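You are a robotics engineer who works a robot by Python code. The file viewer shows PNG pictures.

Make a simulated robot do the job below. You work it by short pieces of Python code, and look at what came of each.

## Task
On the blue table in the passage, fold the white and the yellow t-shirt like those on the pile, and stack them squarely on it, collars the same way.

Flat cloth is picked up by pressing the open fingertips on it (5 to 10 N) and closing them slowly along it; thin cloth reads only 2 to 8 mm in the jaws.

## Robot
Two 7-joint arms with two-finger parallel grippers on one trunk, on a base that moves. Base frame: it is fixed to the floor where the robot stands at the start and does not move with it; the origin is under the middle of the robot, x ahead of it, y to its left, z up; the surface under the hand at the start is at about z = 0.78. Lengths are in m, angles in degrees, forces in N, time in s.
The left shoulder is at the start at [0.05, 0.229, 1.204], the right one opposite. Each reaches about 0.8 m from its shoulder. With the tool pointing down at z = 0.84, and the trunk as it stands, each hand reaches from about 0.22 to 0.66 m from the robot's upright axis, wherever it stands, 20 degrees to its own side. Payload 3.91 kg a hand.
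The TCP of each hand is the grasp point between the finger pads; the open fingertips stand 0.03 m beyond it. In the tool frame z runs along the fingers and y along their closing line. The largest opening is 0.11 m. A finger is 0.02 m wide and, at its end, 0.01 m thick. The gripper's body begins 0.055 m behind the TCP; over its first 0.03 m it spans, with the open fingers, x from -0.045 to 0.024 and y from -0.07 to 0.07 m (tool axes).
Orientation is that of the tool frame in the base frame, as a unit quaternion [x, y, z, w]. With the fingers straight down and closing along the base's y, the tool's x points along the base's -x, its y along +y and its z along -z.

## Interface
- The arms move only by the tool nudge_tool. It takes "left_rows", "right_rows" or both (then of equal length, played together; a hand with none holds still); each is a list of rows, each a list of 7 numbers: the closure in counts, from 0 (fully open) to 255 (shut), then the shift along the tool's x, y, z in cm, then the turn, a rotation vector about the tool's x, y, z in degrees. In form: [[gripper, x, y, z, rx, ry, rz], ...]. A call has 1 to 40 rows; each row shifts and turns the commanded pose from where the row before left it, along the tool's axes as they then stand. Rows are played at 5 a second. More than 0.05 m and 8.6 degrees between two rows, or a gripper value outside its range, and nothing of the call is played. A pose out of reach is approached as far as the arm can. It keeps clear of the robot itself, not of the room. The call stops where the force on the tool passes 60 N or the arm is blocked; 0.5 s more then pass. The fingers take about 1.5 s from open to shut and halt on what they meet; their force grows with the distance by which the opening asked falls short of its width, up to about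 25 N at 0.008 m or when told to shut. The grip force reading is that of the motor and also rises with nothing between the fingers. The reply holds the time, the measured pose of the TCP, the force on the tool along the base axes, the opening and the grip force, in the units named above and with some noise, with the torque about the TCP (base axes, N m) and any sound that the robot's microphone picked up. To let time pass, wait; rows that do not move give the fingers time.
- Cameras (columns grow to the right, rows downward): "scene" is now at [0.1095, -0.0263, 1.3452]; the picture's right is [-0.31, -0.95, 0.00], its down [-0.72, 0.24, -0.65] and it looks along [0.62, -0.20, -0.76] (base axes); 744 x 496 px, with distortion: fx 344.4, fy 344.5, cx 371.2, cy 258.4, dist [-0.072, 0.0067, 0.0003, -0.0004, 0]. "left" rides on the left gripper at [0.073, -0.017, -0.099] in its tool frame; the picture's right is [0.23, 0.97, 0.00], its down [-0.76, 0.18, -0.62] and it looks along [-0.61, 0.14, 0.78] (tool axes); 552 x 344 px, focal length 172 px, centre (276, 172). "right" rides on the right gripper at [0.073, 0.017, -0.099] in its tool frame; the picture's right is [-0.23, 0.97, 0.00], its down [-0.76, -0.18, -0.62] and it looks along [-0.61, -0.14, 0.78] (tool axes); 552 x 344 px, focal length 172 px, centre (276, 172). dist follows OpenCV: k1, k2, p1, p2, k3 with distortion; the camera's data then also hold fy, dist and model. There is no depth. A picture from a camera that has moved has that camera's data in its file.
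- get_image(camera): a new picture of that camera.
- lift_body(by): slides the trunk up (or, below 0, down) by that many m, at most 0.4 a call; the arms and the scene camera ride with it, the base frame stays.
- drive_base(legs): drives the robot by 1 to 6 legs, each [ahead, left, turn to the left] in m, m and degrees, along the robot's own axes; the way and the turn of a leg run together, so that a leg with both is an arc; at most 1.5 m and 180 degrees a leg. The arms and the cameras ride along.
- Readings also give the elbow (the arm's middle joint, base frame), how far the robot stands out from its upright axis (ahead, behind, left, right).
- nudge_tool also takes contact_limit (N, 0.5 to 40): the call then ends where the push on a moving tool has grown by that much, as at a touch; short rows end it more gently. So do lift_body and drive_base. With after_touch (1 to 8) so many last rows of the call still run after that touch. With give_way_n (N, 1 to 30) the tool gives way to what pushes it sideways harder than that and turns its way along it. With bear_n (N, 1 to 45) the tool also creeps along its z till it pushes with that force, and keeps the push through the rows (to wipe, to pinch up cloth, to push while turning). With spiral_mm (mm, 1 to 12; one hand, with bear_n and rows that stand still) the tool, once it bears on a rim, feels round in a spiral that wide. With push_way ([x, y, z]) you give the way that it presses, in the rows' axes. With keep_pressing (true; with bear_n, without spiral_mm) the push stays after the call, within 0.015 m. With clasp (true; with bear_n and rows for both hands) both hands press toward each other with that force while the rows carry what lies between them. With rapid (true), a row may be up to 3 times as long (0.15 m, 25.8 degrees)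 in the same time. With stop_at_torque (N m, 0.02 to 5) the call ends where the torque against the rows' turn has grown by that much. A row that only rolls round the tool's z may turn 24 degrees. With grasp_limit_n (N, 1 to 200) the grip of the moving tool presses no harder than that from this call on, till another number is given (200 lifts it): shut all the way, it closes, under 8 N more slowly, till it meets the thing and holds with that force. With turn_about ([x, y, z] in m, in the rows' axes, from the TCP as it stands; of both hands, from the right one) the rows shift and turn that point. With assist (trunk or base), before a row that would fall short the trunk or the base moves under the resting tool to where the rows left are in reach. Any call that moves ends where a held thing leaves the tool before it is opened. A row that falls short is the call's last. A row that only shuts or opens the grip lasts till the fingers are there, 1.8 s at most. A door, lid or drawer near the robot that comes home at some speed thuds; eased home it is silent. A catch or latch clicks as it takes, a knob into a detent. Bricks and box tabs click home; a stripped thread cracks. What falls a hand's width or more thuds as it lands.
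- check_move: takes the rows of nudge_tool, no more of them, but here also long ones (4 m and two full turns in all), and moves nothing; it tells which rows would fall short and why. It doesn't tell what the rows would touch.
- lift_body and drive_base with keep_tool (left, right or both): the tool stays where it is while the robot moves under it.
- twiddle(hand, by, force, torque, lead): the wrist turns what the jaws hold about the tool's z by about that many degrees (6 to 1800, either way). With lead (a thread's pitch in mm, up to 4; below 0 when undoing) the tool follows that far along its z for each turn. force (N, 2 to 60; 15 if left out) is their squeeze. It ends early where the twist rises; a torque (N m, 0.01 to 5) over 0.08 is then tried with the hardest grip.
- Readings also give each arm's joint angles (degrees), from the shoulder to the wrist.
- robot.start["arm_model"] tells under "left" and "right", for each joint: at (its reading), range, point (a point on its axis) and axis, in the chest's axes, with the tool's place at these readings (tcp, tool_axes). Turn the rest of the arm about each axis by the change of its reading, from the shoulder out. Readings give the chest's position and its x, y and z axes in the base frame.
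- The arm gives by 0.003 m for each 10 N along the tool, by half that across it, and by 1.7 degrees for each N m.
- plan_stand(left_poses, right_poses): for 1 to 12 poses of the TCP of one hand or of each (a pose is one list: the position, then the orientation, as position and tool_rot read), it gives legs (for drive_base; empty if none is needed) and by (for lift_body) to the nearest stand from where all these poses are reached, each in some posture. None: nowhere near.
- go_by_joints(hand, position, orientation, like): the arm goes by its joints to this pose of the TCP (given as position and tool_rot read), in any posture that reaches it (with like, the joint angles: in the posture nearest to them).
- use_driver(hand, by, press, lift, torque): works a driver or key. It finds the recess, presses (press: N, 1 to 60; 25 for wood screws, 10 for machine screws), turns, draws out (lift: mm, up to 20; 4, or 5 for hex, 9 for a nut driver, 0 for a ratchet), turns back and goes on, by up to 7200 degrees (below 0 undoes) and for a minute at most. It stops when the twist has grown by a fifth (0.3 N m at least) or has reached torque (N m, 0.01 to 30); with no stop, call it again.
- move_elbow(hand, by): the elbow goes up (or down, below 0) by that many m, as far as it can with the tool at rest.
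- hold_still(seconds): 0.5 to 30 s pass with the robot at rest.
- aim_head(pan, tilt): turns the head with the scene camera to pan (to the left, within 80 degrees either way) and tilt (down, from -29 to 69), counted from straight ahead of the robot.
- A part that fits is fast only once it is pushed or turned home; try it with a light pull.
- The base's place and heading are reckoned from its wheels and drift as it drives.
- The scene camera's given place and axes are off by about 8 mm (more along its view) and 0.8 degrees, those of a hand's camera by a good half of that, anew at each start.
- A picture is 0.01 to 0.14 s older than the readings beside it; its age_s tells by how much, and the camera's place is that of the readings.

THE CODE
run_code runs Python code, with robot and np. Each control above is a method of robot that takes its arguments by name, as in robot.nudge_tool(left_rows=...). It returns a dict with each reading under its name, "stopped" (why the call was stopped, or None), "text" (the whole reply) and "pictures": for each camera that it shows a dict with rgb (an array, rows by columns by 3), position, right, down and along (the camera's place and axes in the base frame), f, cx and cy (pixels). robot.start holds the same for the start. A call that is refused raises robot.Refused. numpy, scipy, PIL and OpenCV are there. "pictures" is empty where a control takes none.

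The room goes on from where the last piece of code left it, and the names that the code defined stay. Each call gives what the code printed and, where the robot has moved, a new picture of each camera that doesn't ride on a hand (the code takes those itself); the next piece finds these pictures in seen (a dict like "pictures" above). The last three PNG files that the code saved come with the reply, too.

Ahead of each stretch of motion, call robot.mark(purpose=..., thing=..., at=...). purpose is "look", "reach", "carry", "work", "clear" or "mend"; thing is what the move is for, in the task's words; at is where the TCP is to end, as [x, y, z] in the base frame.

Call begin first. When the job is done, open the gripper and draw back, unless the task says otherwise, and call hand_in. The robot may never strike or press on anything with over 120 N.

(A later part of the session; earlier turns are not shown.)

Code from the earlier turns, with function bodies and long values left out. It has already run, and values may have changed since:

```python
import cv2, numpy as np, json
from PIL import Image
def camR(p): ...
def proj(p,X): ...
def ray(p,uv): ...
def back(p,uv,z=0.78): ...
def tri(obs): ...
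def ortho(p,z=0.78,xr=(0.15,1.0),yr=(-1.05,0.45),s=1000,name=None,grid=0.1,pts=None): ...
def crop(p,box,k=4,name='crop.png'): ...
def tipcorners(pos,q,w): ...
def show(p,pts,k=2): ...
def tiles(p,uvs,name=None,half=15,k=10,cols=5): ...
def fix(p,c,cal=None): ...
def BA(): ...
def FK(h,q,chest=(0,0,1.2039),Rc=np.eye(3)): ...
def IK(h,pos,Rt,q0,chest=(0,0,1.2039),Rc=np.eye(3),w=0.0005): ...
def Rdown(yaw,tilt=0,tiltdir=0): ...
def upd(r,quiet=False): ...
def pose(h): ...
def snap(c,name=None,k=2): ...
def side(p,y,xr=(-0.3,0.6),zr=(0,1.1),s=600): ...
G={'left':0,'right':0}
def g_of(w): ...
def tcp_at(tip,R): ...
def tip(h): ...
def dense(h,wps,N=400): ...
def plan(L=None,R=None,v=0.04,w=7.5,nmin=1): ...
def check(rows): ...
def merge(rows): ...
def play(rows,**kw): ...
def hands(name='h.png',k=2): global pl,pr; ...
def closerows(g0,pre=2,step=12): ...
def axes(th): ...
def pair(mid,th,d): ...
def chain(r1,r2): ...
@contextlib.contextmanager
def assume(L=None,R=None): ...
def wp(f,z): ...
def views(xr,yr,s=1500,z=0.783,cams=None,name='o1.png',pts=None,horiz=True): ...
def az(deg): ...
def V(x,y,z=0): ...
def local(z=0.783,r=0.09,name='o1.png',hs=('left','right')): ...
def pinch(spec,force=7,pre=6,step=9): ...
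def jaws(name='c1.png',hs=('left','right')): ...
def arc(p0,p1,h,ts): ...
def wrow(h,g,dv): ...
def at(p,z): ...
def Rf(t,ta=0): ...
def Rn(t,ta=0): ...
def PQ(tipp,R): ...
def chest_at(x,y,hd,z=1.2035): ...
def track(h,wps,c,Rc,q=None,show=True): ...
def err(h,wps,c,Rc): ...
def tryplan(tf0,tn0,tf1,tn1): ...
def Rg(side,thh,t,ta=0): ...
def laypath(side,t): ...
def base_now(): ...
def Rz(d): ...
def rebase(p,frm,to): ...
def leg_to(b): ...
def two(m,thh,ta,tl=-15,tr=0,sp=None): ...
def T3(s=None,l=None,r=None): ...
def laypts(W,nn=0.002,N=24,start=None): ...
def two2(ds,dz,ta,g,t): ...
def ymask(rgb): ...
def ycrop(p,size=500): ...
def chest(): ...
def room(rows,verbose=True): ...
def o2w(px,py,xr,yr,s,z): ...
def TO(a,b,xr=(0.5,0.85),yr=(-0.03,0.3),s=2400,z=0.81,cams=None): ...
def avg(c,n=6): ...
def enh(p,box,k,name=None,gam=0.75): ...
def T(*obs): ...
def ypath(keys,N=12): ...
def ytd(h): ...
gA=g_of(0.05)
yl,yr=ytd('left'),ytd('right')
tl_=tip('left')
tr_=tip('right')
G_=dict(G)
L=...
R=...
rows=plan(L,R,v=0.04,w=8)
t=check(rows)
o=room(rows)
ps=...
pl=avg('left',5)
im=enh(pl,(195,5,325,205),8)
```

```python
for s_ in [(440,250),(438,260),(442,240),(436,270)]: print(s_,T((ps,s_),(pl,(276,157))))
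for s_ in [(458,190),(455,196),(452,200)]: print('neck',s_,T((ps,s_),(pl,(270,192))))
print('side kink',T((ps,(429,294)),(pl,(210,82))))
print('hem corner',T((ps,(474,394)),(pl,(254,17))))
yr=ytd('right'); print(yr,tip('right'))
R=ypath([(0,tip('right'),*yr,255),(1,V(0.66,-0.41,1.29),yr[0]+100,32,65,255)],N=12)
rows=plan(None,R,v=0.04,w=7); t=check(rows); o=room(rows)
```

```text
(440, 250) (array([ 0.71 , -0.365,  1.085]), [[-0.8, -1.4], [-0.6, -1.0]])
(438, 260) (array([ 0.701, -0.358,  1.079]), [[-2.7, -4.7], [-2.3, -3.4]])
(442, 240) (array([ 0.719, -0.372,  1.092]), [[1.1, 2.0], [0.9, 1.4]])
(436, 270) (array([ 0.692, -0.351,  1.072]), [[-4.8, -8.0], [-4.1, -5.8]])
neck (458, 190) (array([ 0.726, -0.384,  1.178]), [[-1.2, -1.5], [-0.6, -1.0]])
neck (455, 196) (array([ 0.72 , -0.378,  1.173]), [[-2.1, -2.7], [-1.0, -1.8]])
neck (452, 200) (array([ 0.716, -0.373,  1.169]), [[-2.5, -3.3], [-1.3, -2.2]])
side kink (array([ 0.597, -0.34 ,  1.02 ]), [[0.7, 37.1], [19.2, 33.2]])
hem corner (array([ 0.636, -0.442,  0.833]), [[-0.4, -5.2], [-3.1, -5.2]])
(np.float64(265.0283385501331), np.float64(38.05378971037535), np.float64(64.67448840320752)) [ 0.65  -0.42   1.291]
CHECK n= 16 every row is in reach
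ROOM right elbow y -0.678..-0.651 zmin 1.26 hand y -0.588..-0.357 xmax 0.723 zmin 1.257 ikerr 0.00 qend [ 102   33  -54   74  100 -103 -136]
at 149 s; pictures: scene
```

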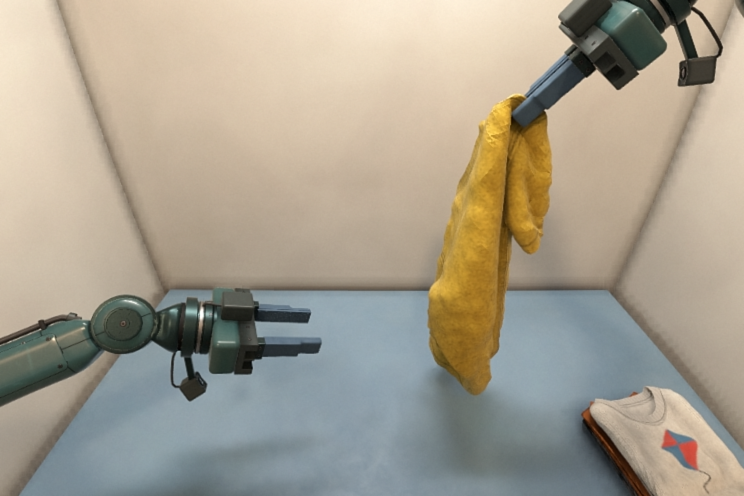

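```python
yl=ytd('left')
R=ypath([(0,tip('right'),*yr,255),(1,V(0.67,-0.40,1.29),yr[0]+95,33,70,255)],N=12)
L=ypath([(0,tip('left'),*yl,gA),(1,V(0.585,-0.215,1.085),yl[0],72,yl[2],gA)],N=12)
rows=plan(L,R,v=0.04,w=7); t=check(rows); o=room(rows)
if 'every row' in t and o['left'][0][:,1].max()<0.25:
    robot.mark(purpose='reach',thing='yellow t-shirt',at=[0.6,-0.33,1.09])
    play(rows); robot.hold_still(seconds=1.0); pl=avg('left',4); ps=avg('scene',4); _=enh(ps,(380,70,600,430),4,'c1.png'); _=enh(pl,(175,0,375,205),7,'c2.png')
```

```text
CHECK n= 15 every row is in reach
ROOM left elbow y 0.224..0.230 zmin 1.11 hand y -0.238..0.056 xmax 0.652 zmin 0.995 ikerr 0.00 qend [ 61  60 -66 122  97 -25 -21]
ROOM right elbow y -0.675..-0.638 zmin 1.26 hand y -0.588..-0.349 xmax 0.739 zmin 1.257 ikerr 0.00 qend [ 102   31  -54   69  101 -103 -133]
t 151.9 stopped: None
  left [0.5739, -0.1889, 1.0947] F [1.8, -1.0, -1.6] w 0.0504 gf 0.0 q [61.7, 60.3, -67.3, 122.2, 98.6, -24.7, -22.2] el [0.335, 0.2252, 1.1299]
  right [0.6649, -0.4153, 1.3148] F [-0.9, 1.9, -1.1] w 0.0025 gf 24.8 q [102.4, 30.7, -54.9, 68.6, 101.7, -102.8, -133.1] el [0.445, -0.638, 1.273]
  > left joints allow a turn about the tool's z of: [150.0, -250.0]
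  > right joints allow a turn about the tool's z of: [310.0, -40.0]
  base [0.1301, -0.2629, -0.2] chest z 1.2034 out [0.62, 0.3, 0.56, 0.45]
at 153 s; pictures: scene, c1.png, c2.png
```

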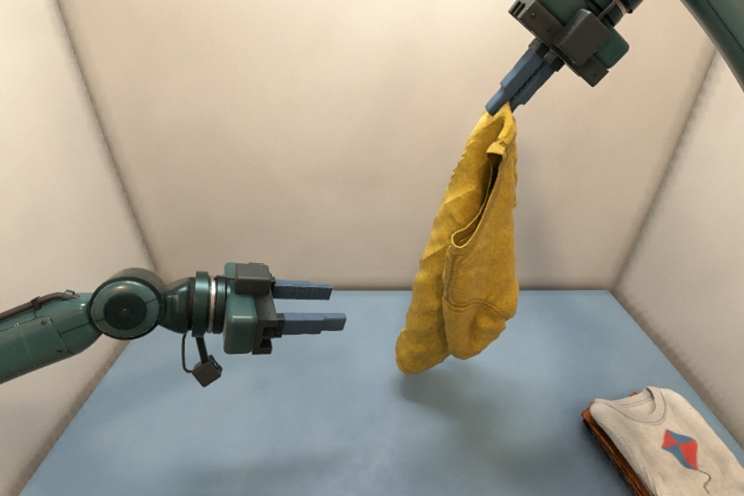

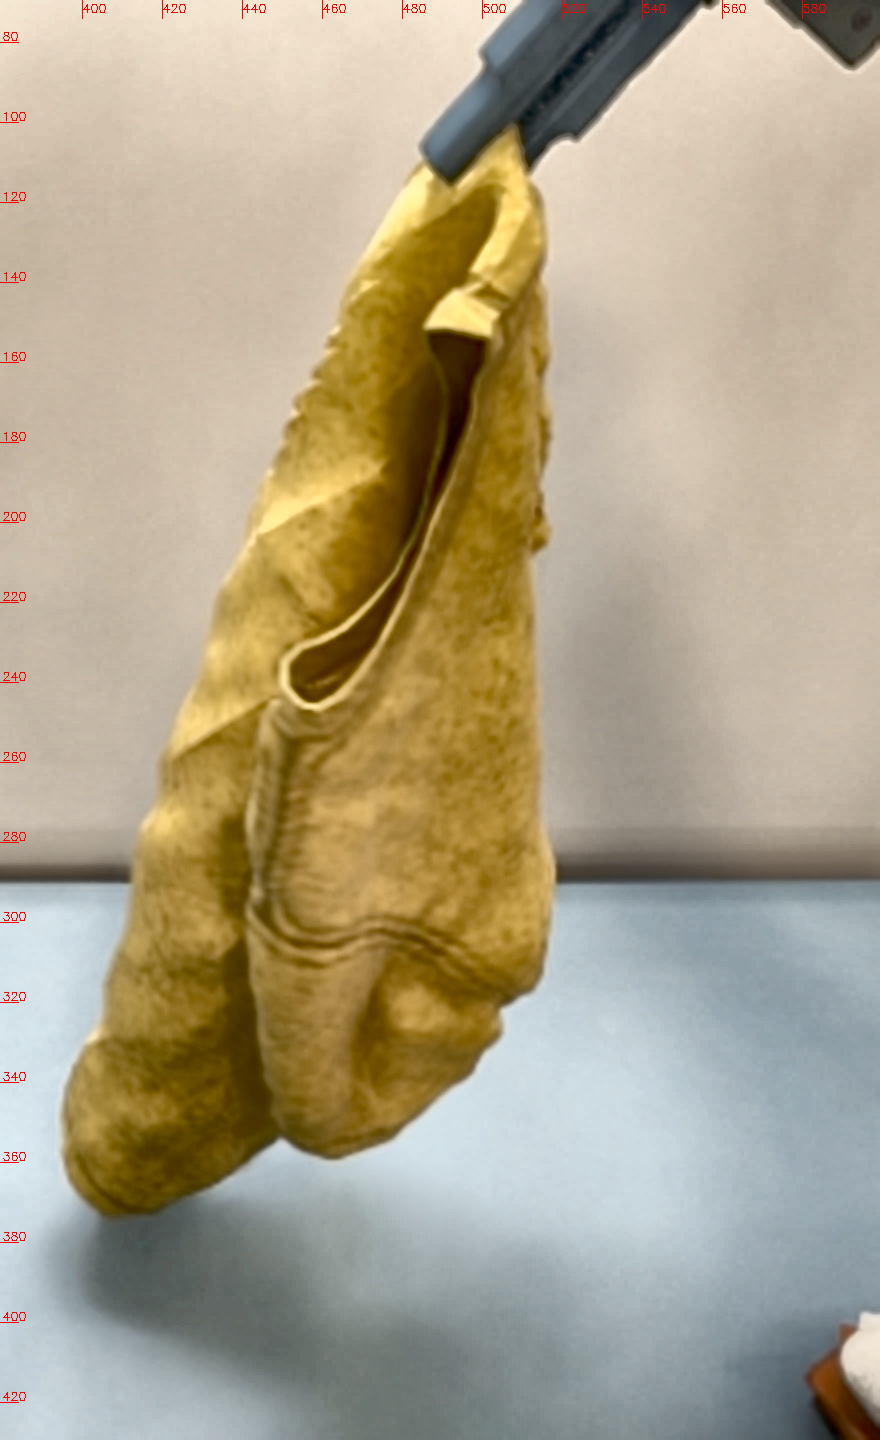

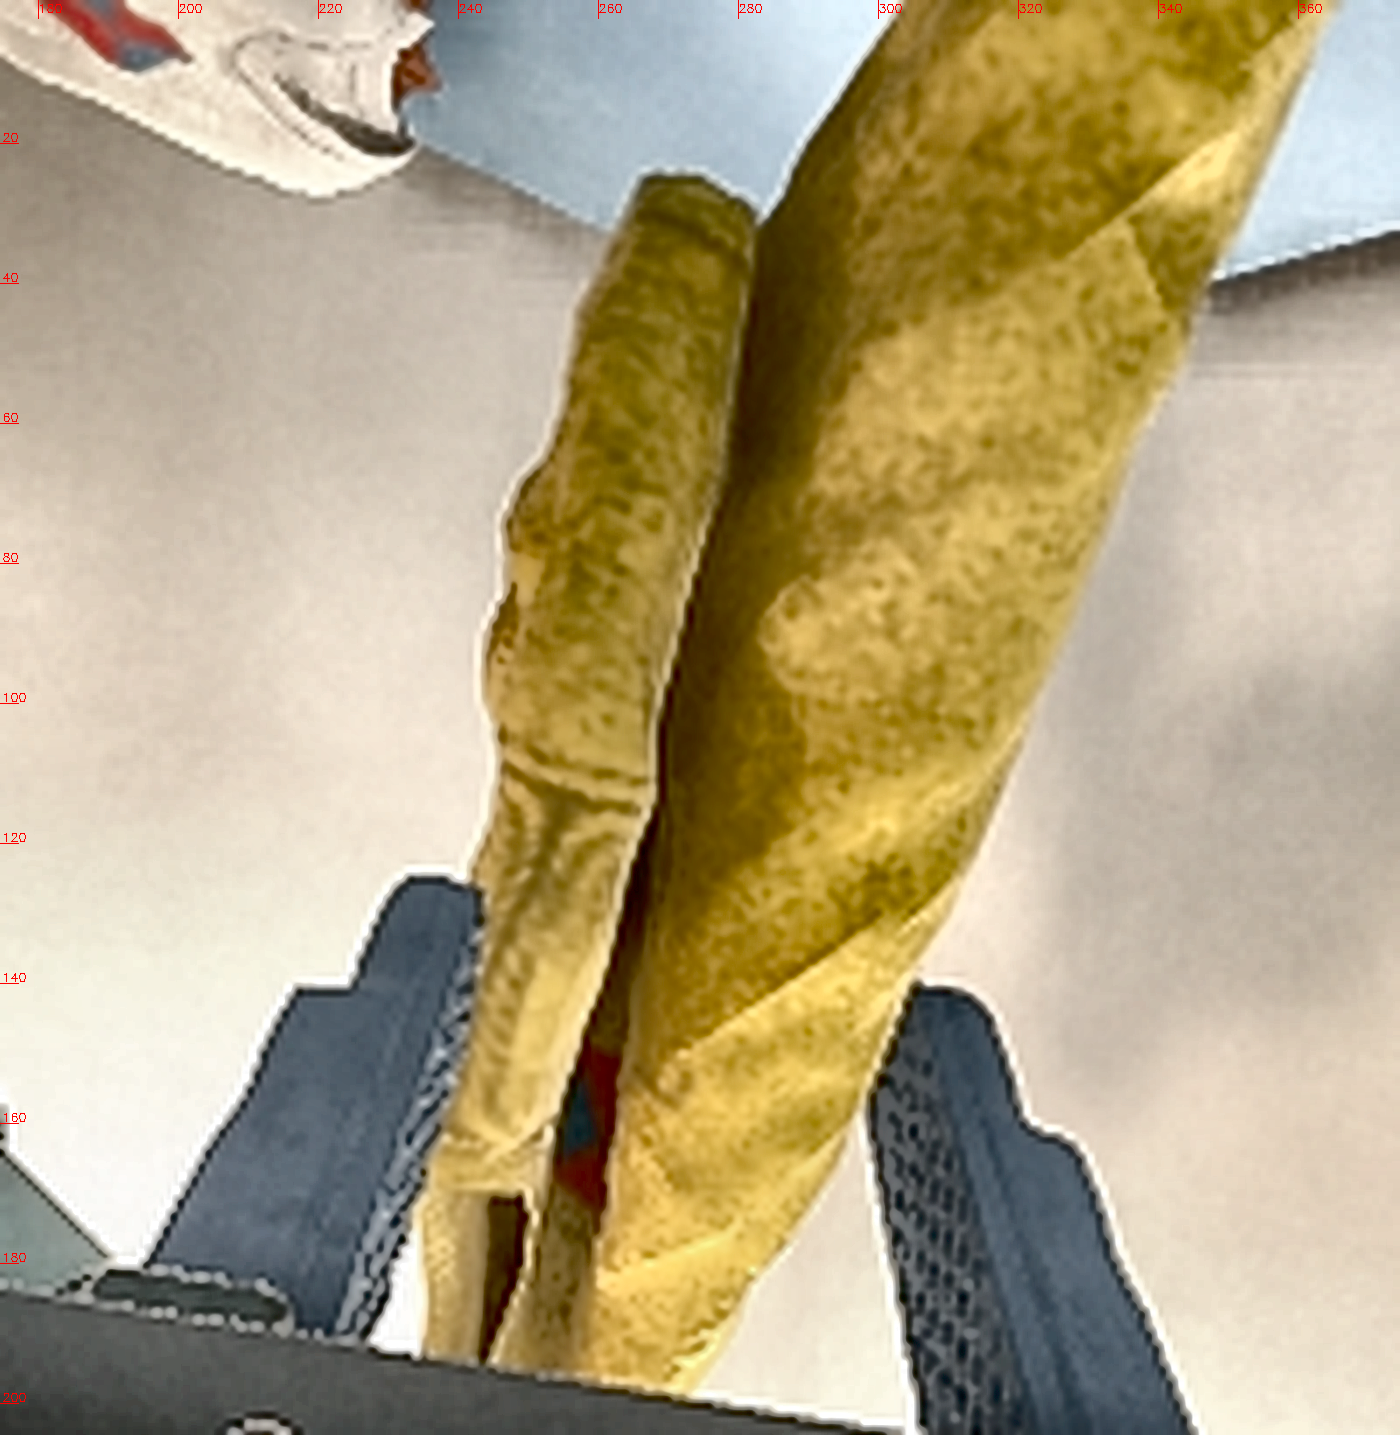

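```python
A2,e=T((ps,(444,297)),(pl,(255,111))); print('armhole',A2,e)
N2,e=T((ps,(449,249)),(pl,(243,164))); print('neck',N2,e)
print('seam inner',T((ps,(508,318)),(pl,(246,76))))
print('cam',pl['position'],np.degrees(np.arctan2(*(A2-pl['position'])[1::-1])))
u=(N2-A2)/np.linalg.norm(N2-A2); print(u,np.linalg.norm(N2-A2))
E2=A2+0.014*u; Rq=Rdown(112,78,-68)
L=[(1,E2-0.022*Rq[:,2],Rq,g_of(0.04))]
rows=plan(L,None,v=0.035); t=check(rows)
if 'every row' in t:
    play(rows); pl=avg('left',2); ps=avg('scene',2); Image.fromarray(pl['rgb']).resize((1104,688),Image.LANCZOS).save('h.png'); _=enh(ps,(350,180,550,380),5,'c1.png')
    print(E2,proj(pl,E2),proj(ps,E2))
```

```text
armhole [ 0.616 -0.358  1.067] [[-0.3, -0.9], [-0.5, -0.7]]
neck [ 0.607 -0.352  1.152] [[-1.5, -2.9], [-1.3, -2.0]]
seam inner (array([ 0.627, -0.462,  1.012]), [[0.3, 1.2], [0.6, 0.9]])
cam [ 0.516 -0.086  1.057] -69.76941296455252
[-0.106  0.072  0.992] 0.0859802937347966
CHECK n= 5 every row is in reach
t 155.5 stopped: None
  left [0.5961, -0.3097, 1.0918] F [1.9, -1.1, -1.6] w 0.0405 gf 0.0 q [60.3, 36.9, -69.0, 113.4, 63.6, -22.8, 5.3] el [0.4102, 0.1359, 1.0809]
  right [0.6648, -0.4151, 1.3147] F [-1.0, 2.1, -1.1] w 0.0025 gf 24.4 q [102.3, 30.7, -54.9, 68.6, 101.7, -102.7, -132.9] el [0.445, -0.638, 1.273]
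  > left joints allow a turn about the tool's z of: [350.0, -200.0]
  base [0.1301, -0.2629, -0.2] chest z 1.2034 out [0.62, 0.3, 0.47, 0.45]
[ 0.615 -0.357  1.081] [272.736 132.534] [444.369 288.798]
at 155 s; pictures: scene, h.png, c1.png
```

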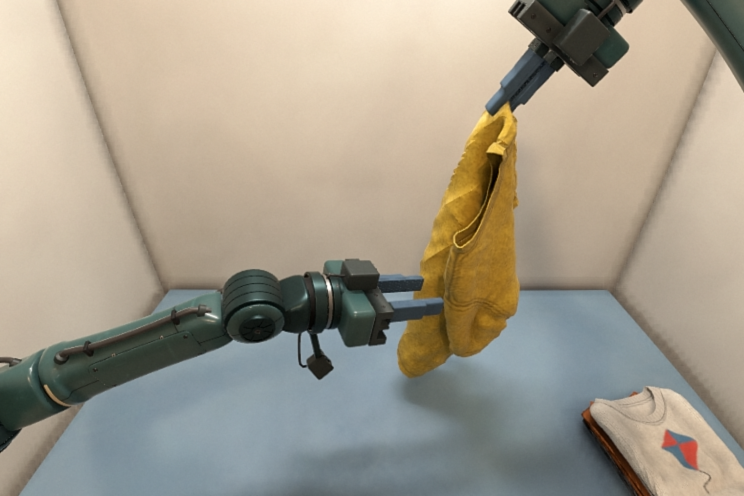

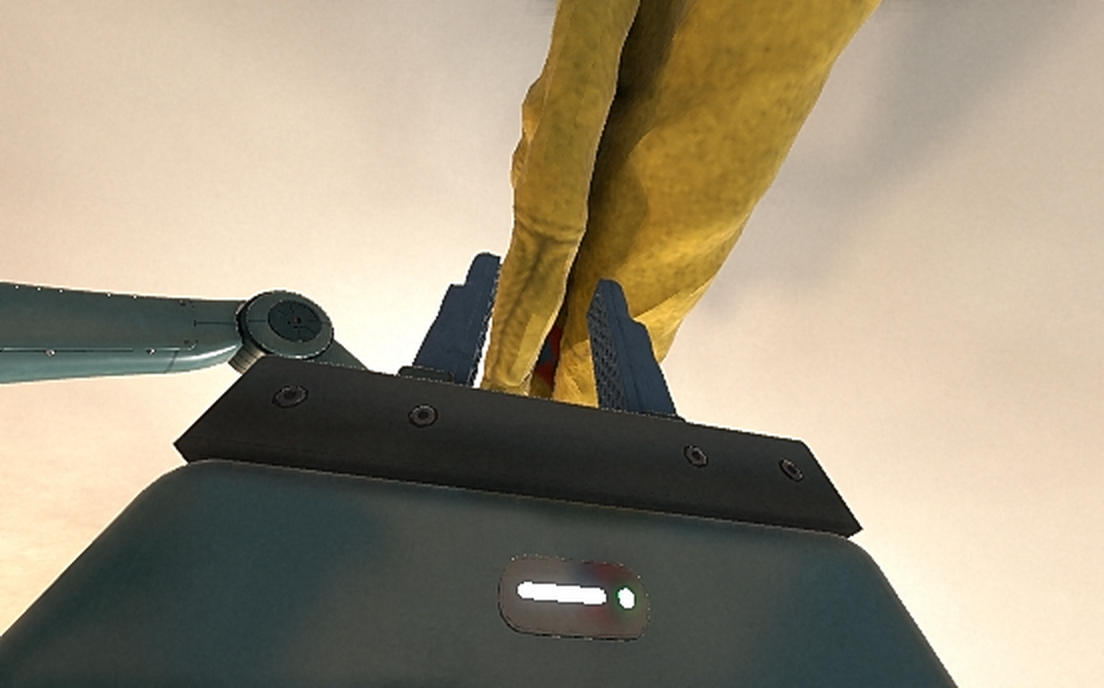

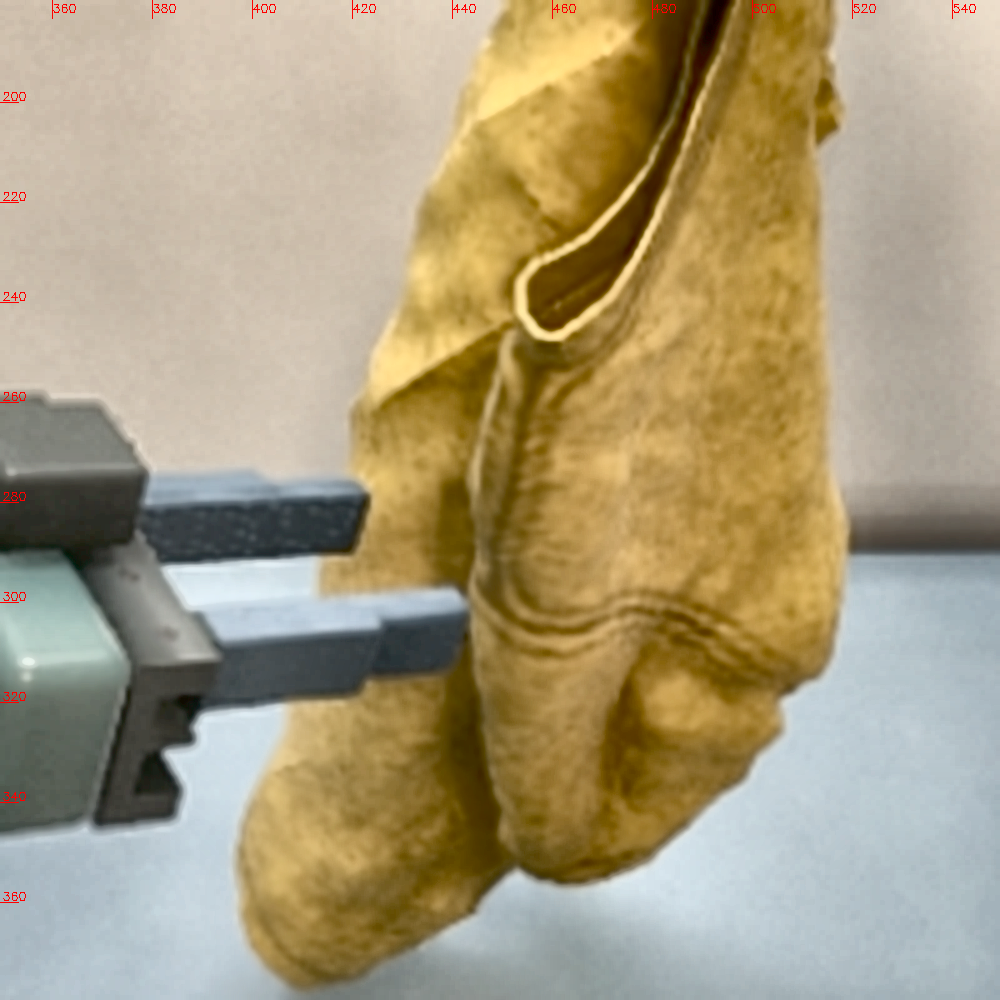

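```python
import inspect
print(G)
print(tip('left'),tip('right'))
ps=snap('scene','s.png'); pl=snap('left','l.png'); pr=snap('right','r.png')
```

```text
{'left': 162, 'right': 255}
[ 0.607 -0.337  1.086] [ 0.67 -0.4   1.29]
at 155 s; pictures: s.png, l.png, r.png
```

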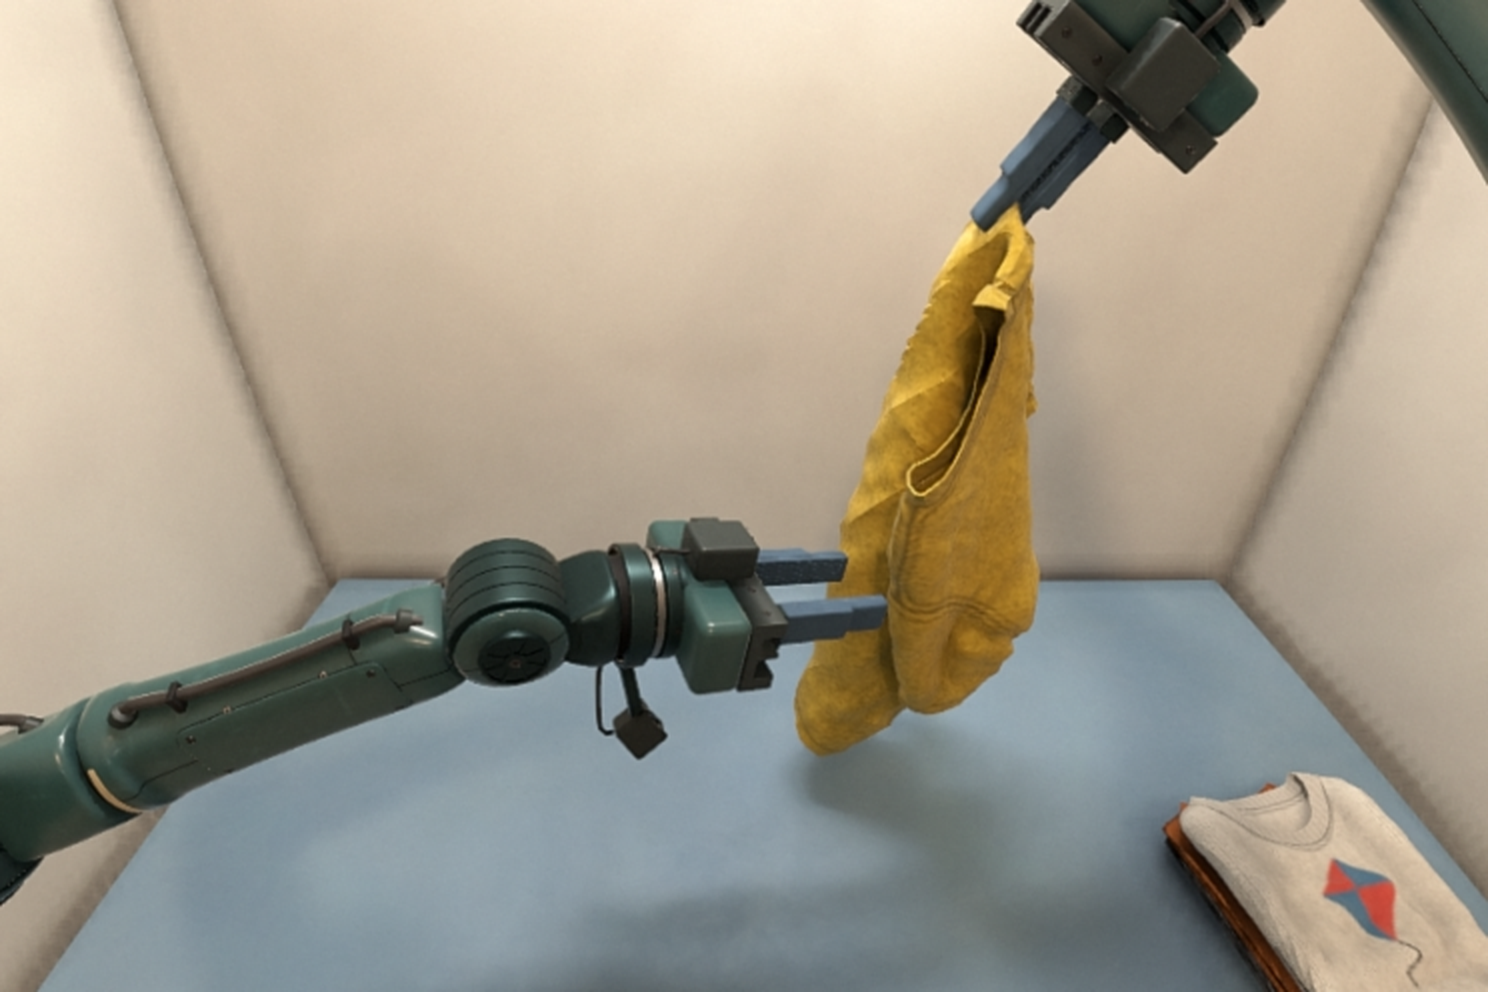

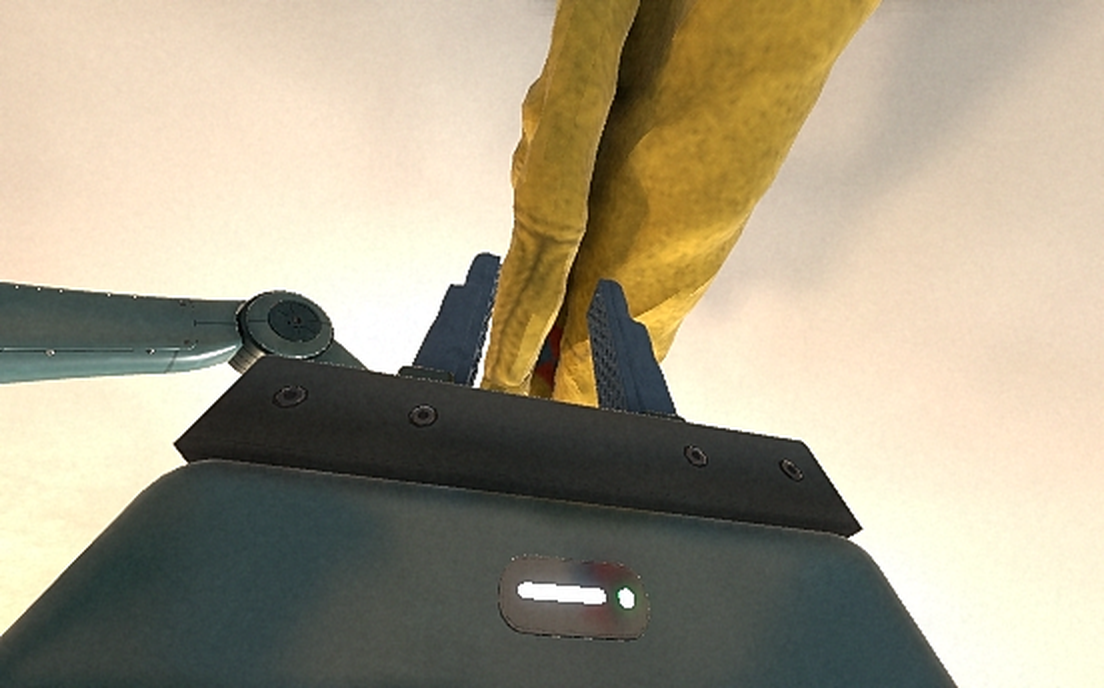

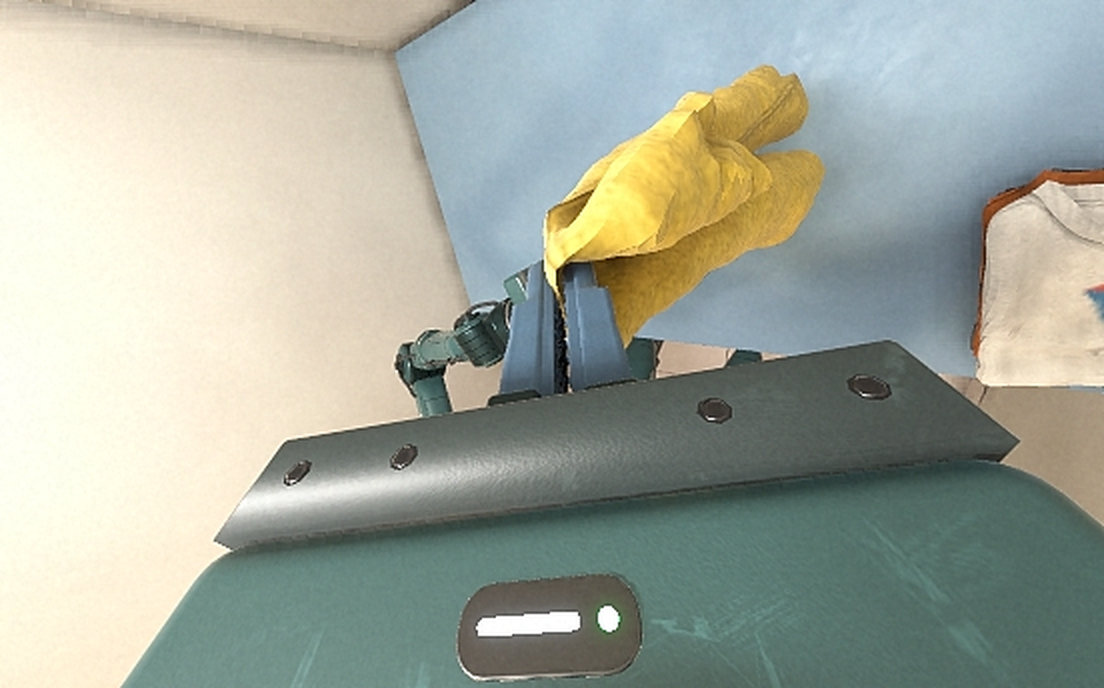

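```python
pL,RL=pose('left'); print(RL.round(2), tip('left'))
tg=V(0.617,-0.382,1.078)
print(RL.T@(tg-tip('left')))
robot.mark(purpose='reach',thing='yellow t-shirt (second shoulder)',at=tcp_at(tg,RL).tolist())
d=RL.T@(tg-tip('left'))*100
g=G['left']
rows={'left_rows':[[g,d[0]*0.25,d[1]*0.6,d[2]*0.2,0,0,0],[g,d[0]*0.3,d[1]*0.4,d[2]*0.3,0,0,0],[g,d[0]*0.3,0,d[2]*0.3,0,0,0],[g,d[0]*0.15,0,d[2]*0.2,0,0,0]]}
rows={k:[[float(x) if i else int(x) for i,x in enumerate(r)] for r in v] for k,v in rows.items()}
play(rows)
pl=snap('left','l.png'); ps=snap('scene','s.png')
```

```text
[[-0.07  0.93  0.36]
 [ 0.19  0.37 -0.91]
 [-0.98  0.   -0.2 ]] [ 0.607 -0.337  1.086]
[-0.002 -0.008  0.046]
t 156.6 stopped: None
  left [0.6049, -0.3547, 1.0843] F [2.0, -0.9, -1.6] w 0.0405 gf 0.1 q [59.2, 27.8, -68.7, 107.5, 57.0, -25.0, 8.2] el [0.4279, 0.0932, 1.0649]
  right [0.6649, -0.4153, 1.3146] F [-1.2, 2.3, -1.0] w 0.0025 gf 25.1 q [102.3, 30.7, -54.9, 68.6, 101.7, -102.8, -132.9] el [0.445, -0.638, 1.273]
  > left joints allow a turn about the tool's z of: [350.0, -200.0]
  base [0.1301, -0.2629, -0.2] chest z 1.2034 out [0.62, 0.3, 0.42, 0.45]
at 157 s; pictures: scene, l.png, s.png
```

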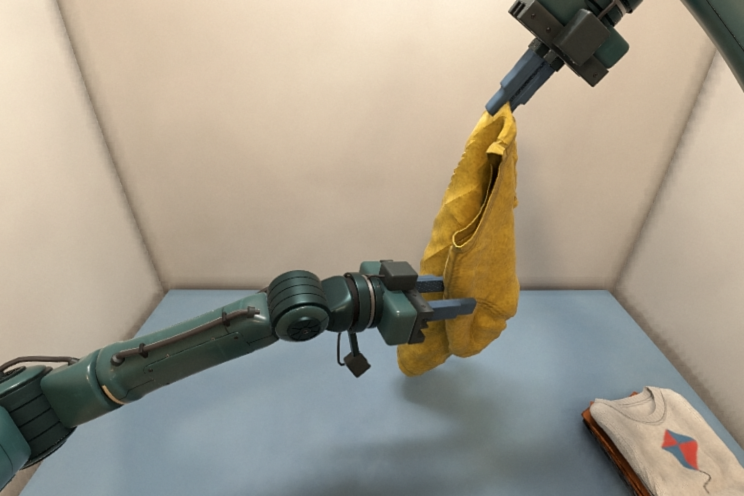

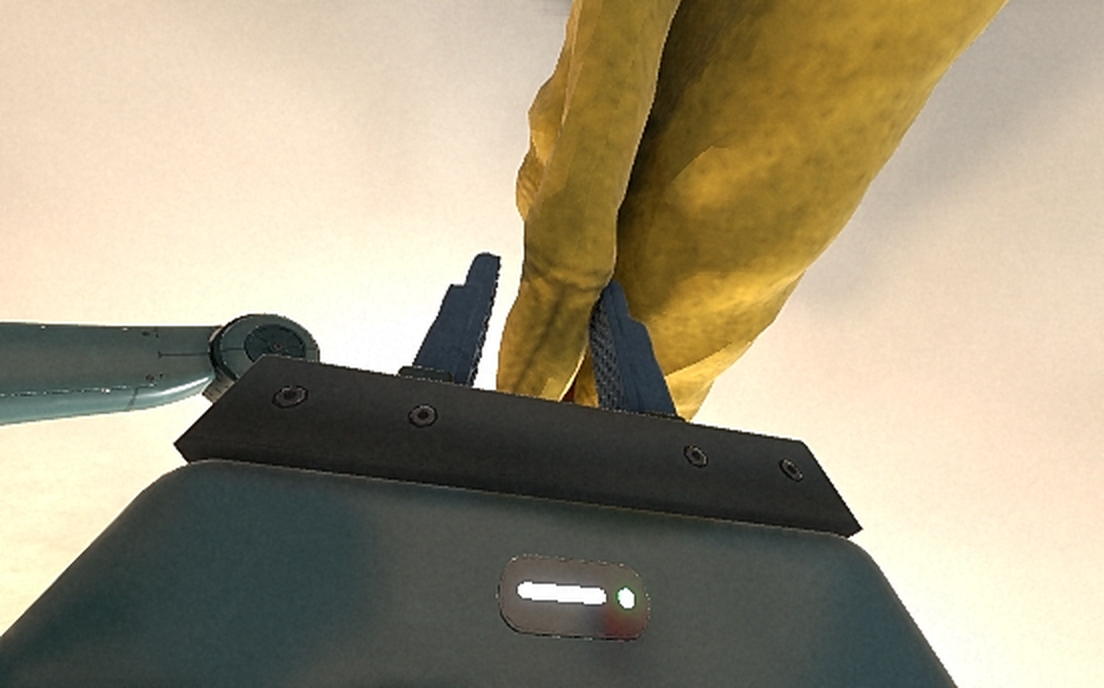

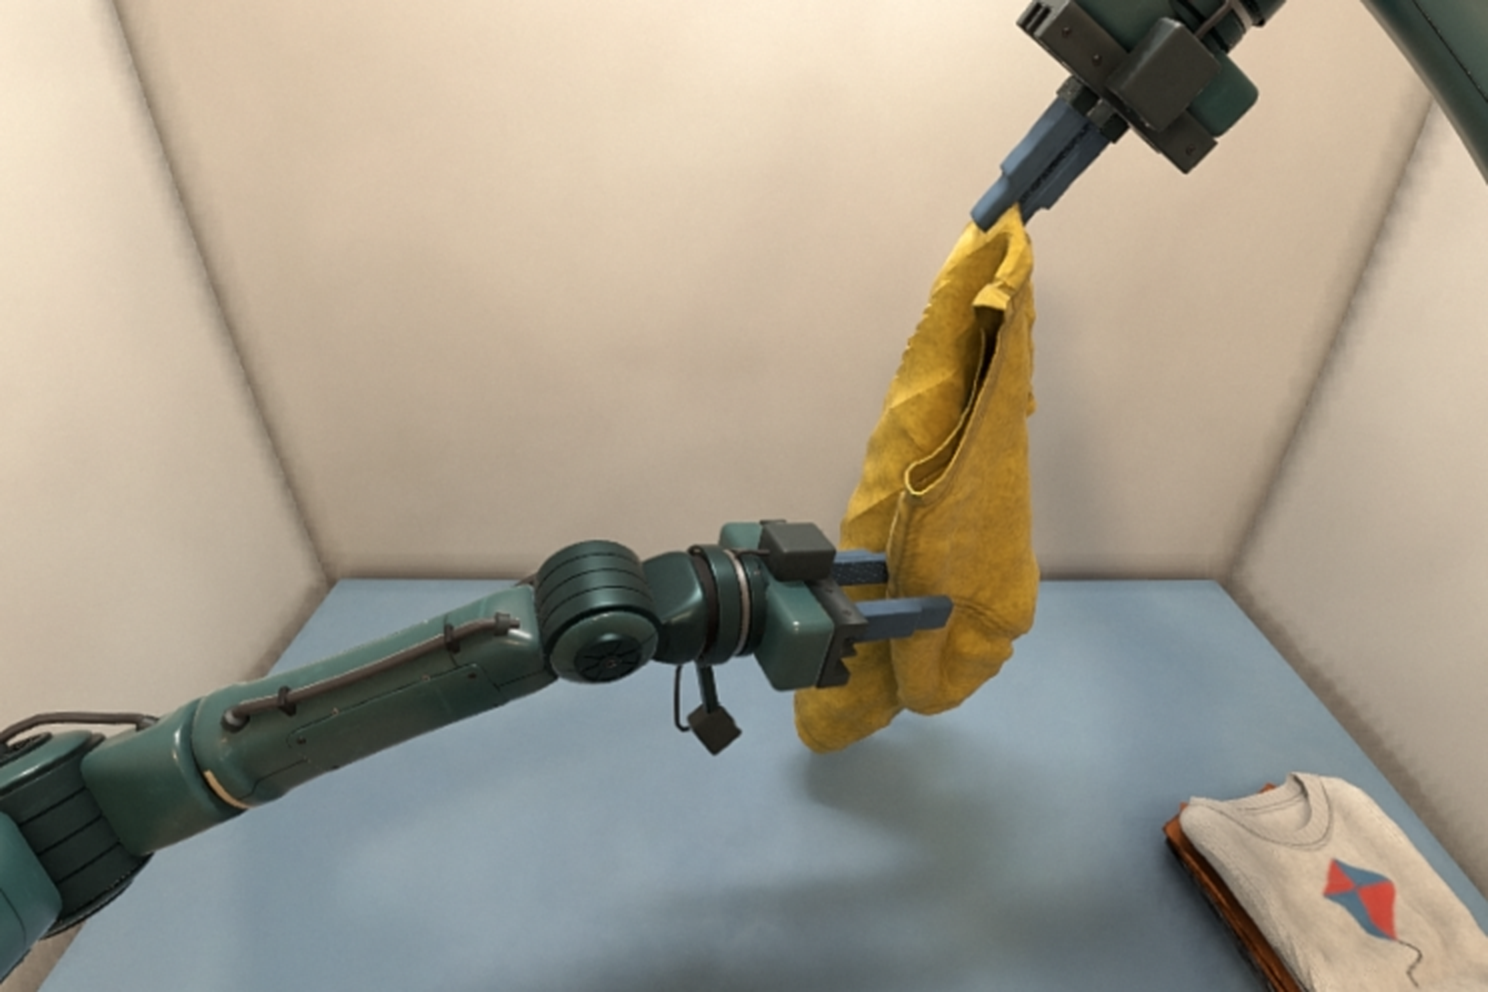

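```python
play({'left_rows':[[200,0,0,0,0,0,0],[255,0,0,0,0,0,0],[255,0,0,0,0,0,0]]})
pl=snap('left','l.png'); ps=snap('scene','s.png')
print(tip('left'),tip('right'),np.linalg.norm(tip('left')-tip('right')))
```

```text
t 162.3 stopped: None
  left [0.605, -0.3547, 1.0841] F [1.9, -1.0, -1.5] w 0.0029 gf 5.5 q [59.2, 27.8, -68.7, 107.4, 57.1, -25.0, 8.2] el [0.4281, 0.0919, 1.0649]
  right [0.6649, -0.4152, 1.3147] F [-1.3, 2.4, -0.8] w 0.0025 gf 25.0 q [102.3, 30.7, -54.9, 68.6, 101.7, -102.7, -132.9] el [0.445, -0.638, 1.273]
  > left joints allow a turn about the tool's z of: [350.0, -200.0]
  base [0.1301, -0.2629, -0.2] chest z 1.2034 out [0.62, 0.3, 0.42, 0.45]
[ 0.616 -0.382  1.078] [ 0.67 -0.4   1.29] 0.219252906332793
at 162 s; pictures: scene, l.png, s.png
```

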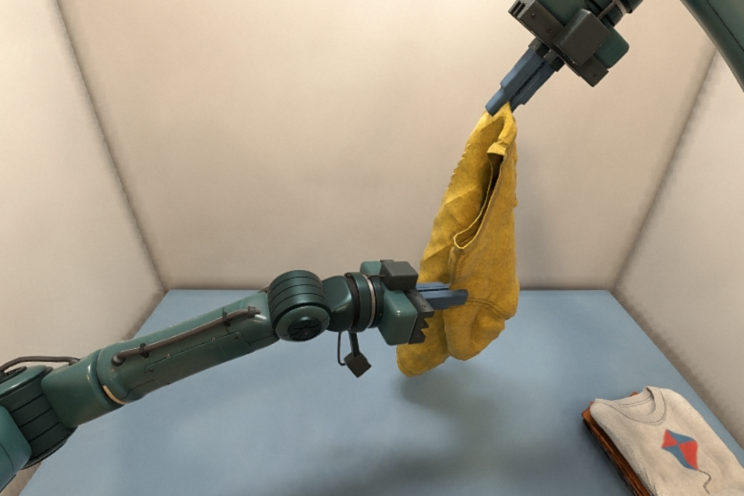

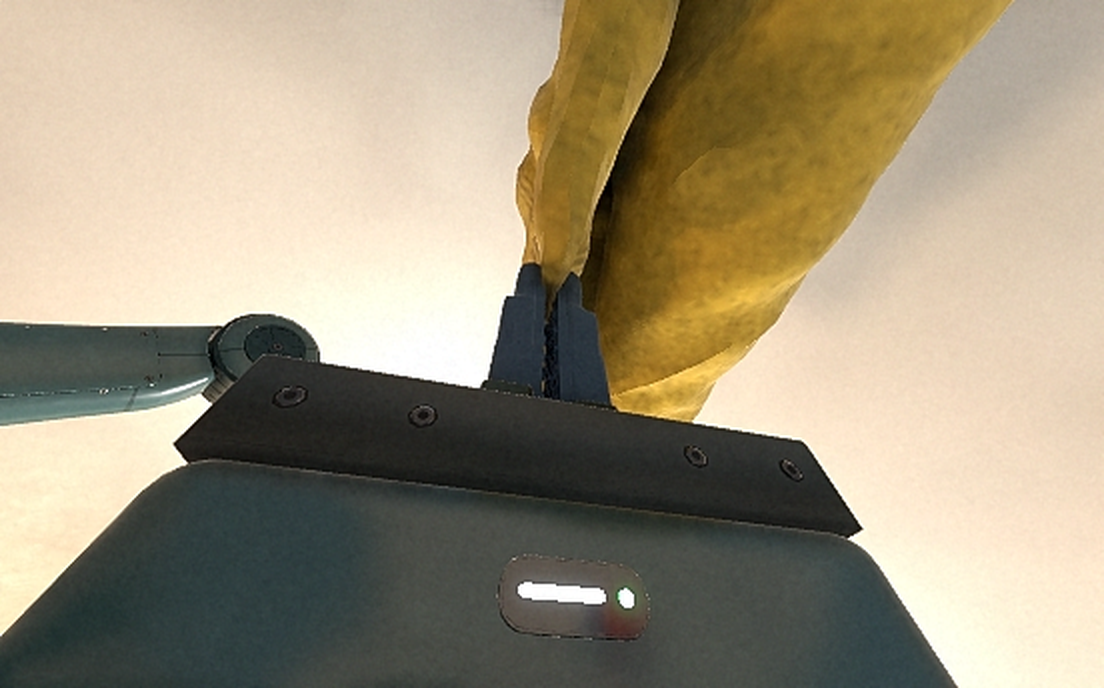

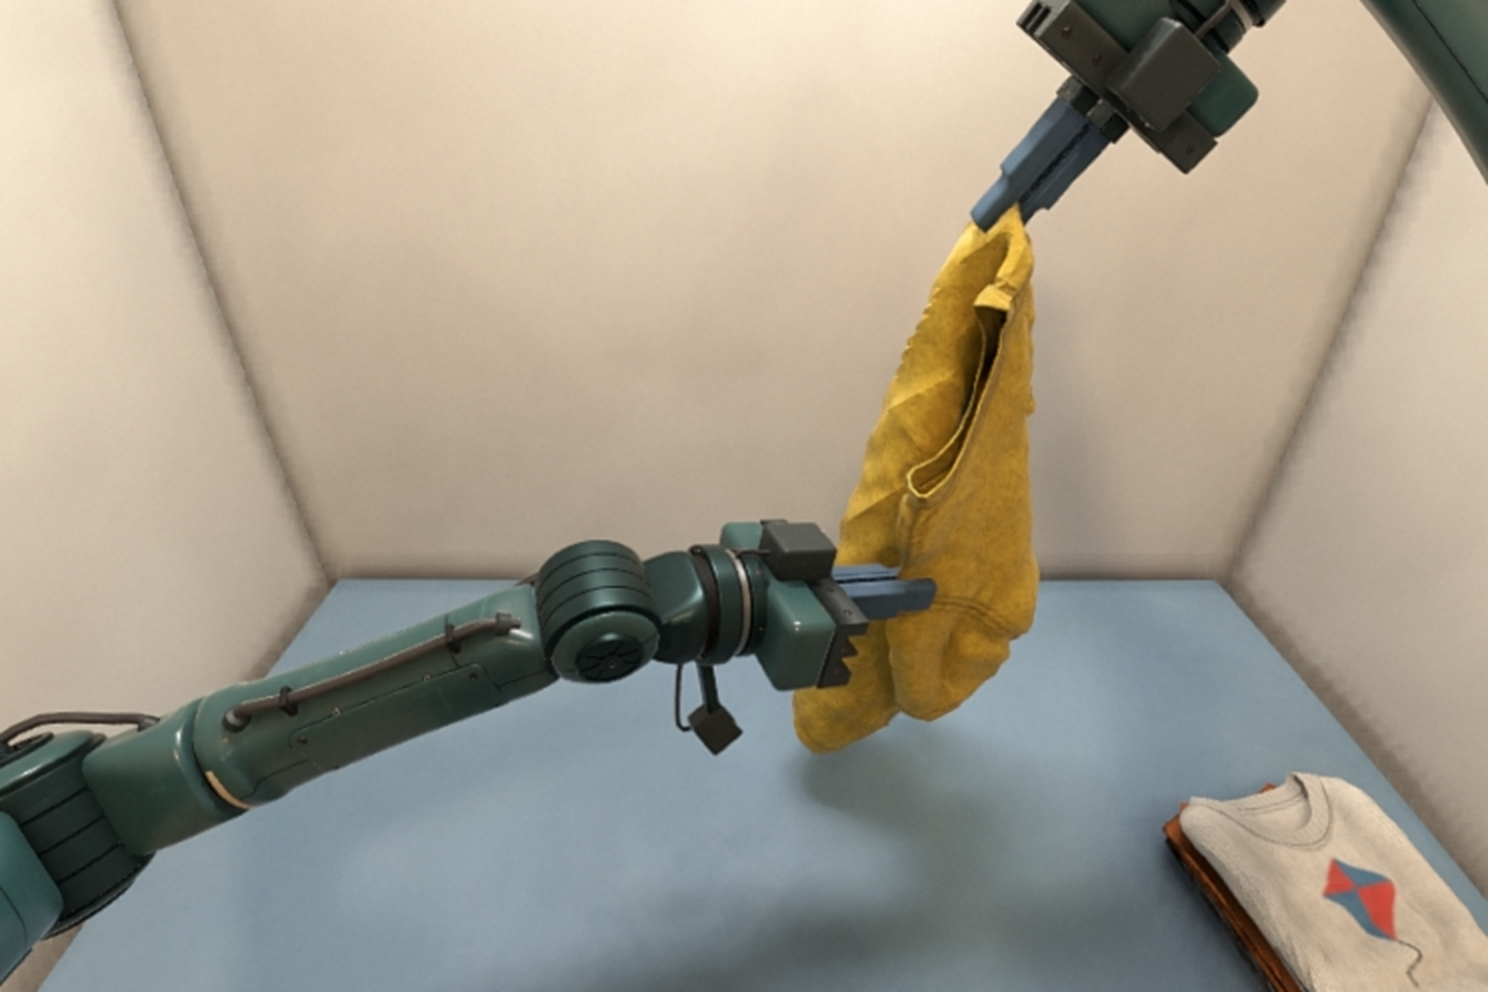

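```python
print(ytd('left'),ytd('right'))
for h in ('left','right'):
    print([j['range'] for j in robot.start['arm_model'][h]['joints']] if 'joints' in robot.start['arm_model'][h] else robot.start['arm_model'][h])
```

```text
(np.float64(111.51490916171653), np.float64(78.11233942049537), np.float64(-68.31088064142945)) (np.float64(0.23898100707877118), np.float64(32.96316000985779), np.float64(70.34341390090019))
{'at': [139.66, 9.06, -138.47, 91.71, -35.17, 64.73, -133.27], 'range': [[-66.0, 170.0], [-23.0, 147.0], [-147.0, 147.0], [2.0, 144.0], [-164.0, 164.0], [-115.0, 115.0], [-172.0, 172.0]], 'point': [[0.05, 0.1646, 0.0], [0.05, 0.229, 0.0], [0.1094, 0.2436, 0.07], [0.2609, 0.2647, 0.2253], [0.3335, 0.2042, 0.199], [0.4597, 0.0698, 0.1119], [0.4598, 0.0699, 0.0569]], 'axis': [[0.0, -1.0, 0.0], [-0.7623, 0.0, 0.6473], [-0.6392, -0.1575, -0.7528], [0.429, 0.7393, -0.519], [-0.6189, 0.6591, 0.4273], [0.7297, 0.6838, 0.0022], [-0.0013, -0.0018, 1.0]], 'slides': [False, False, False, False, False, False, False], 'tcp': [0.46, 0.0701, -0.0781], 'tool_axes': [[-1.0, 0.0022, -0.0013], [0.0022, 1.0, 0.0018], [0.0013, 0.0018, -1.0]]}
{'at': [-26.88, 124.57, 22.59, 121.95, -66.74, 67.12, -137.98], 'range': [[-66.0, 170.0], [-23.0, 147.0], [-147.0, 147.0], [2.0, 144.0], [-164.0, 164.0], [-115.0, 115.0], [-172.0, 172.0]], 'point': [[0.05, -0.1646, 0.0], [0.05, -0.229, 0.0], [0.0739, -0.3056, 0.0471], [0.1488, -0.4799, 0.1542], [0.2291, -0.432, 0.1246], [0.3687, -0.3054, 0.0466], [0.3687, -0.3048, -0.0084]], 'axis': [[0.0, -1.0, 0.0], [-0.892, 0.0, 0.4521], [0.2565, -0.8235, 0.5061], [0.0011, 0.5238, 0.8518], [0.6844, 0.6207, -0.3826], [-0.6694, 0.7429, 0.0076], [-0.0001, 0.0102, -0.9999]], 'slides': [False, False, False, False, False, False, False], 'tcp': [0.3687, -0.3034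, -0.1434], 'tool_axes': [[-1.0, -0.0001, 0.0001], [-0.0001, 0.9999, 0.0102], [-0.0001, 0.0102, -0.9999]]}
at 162 s; pictures: none, as the robot has not moved
```

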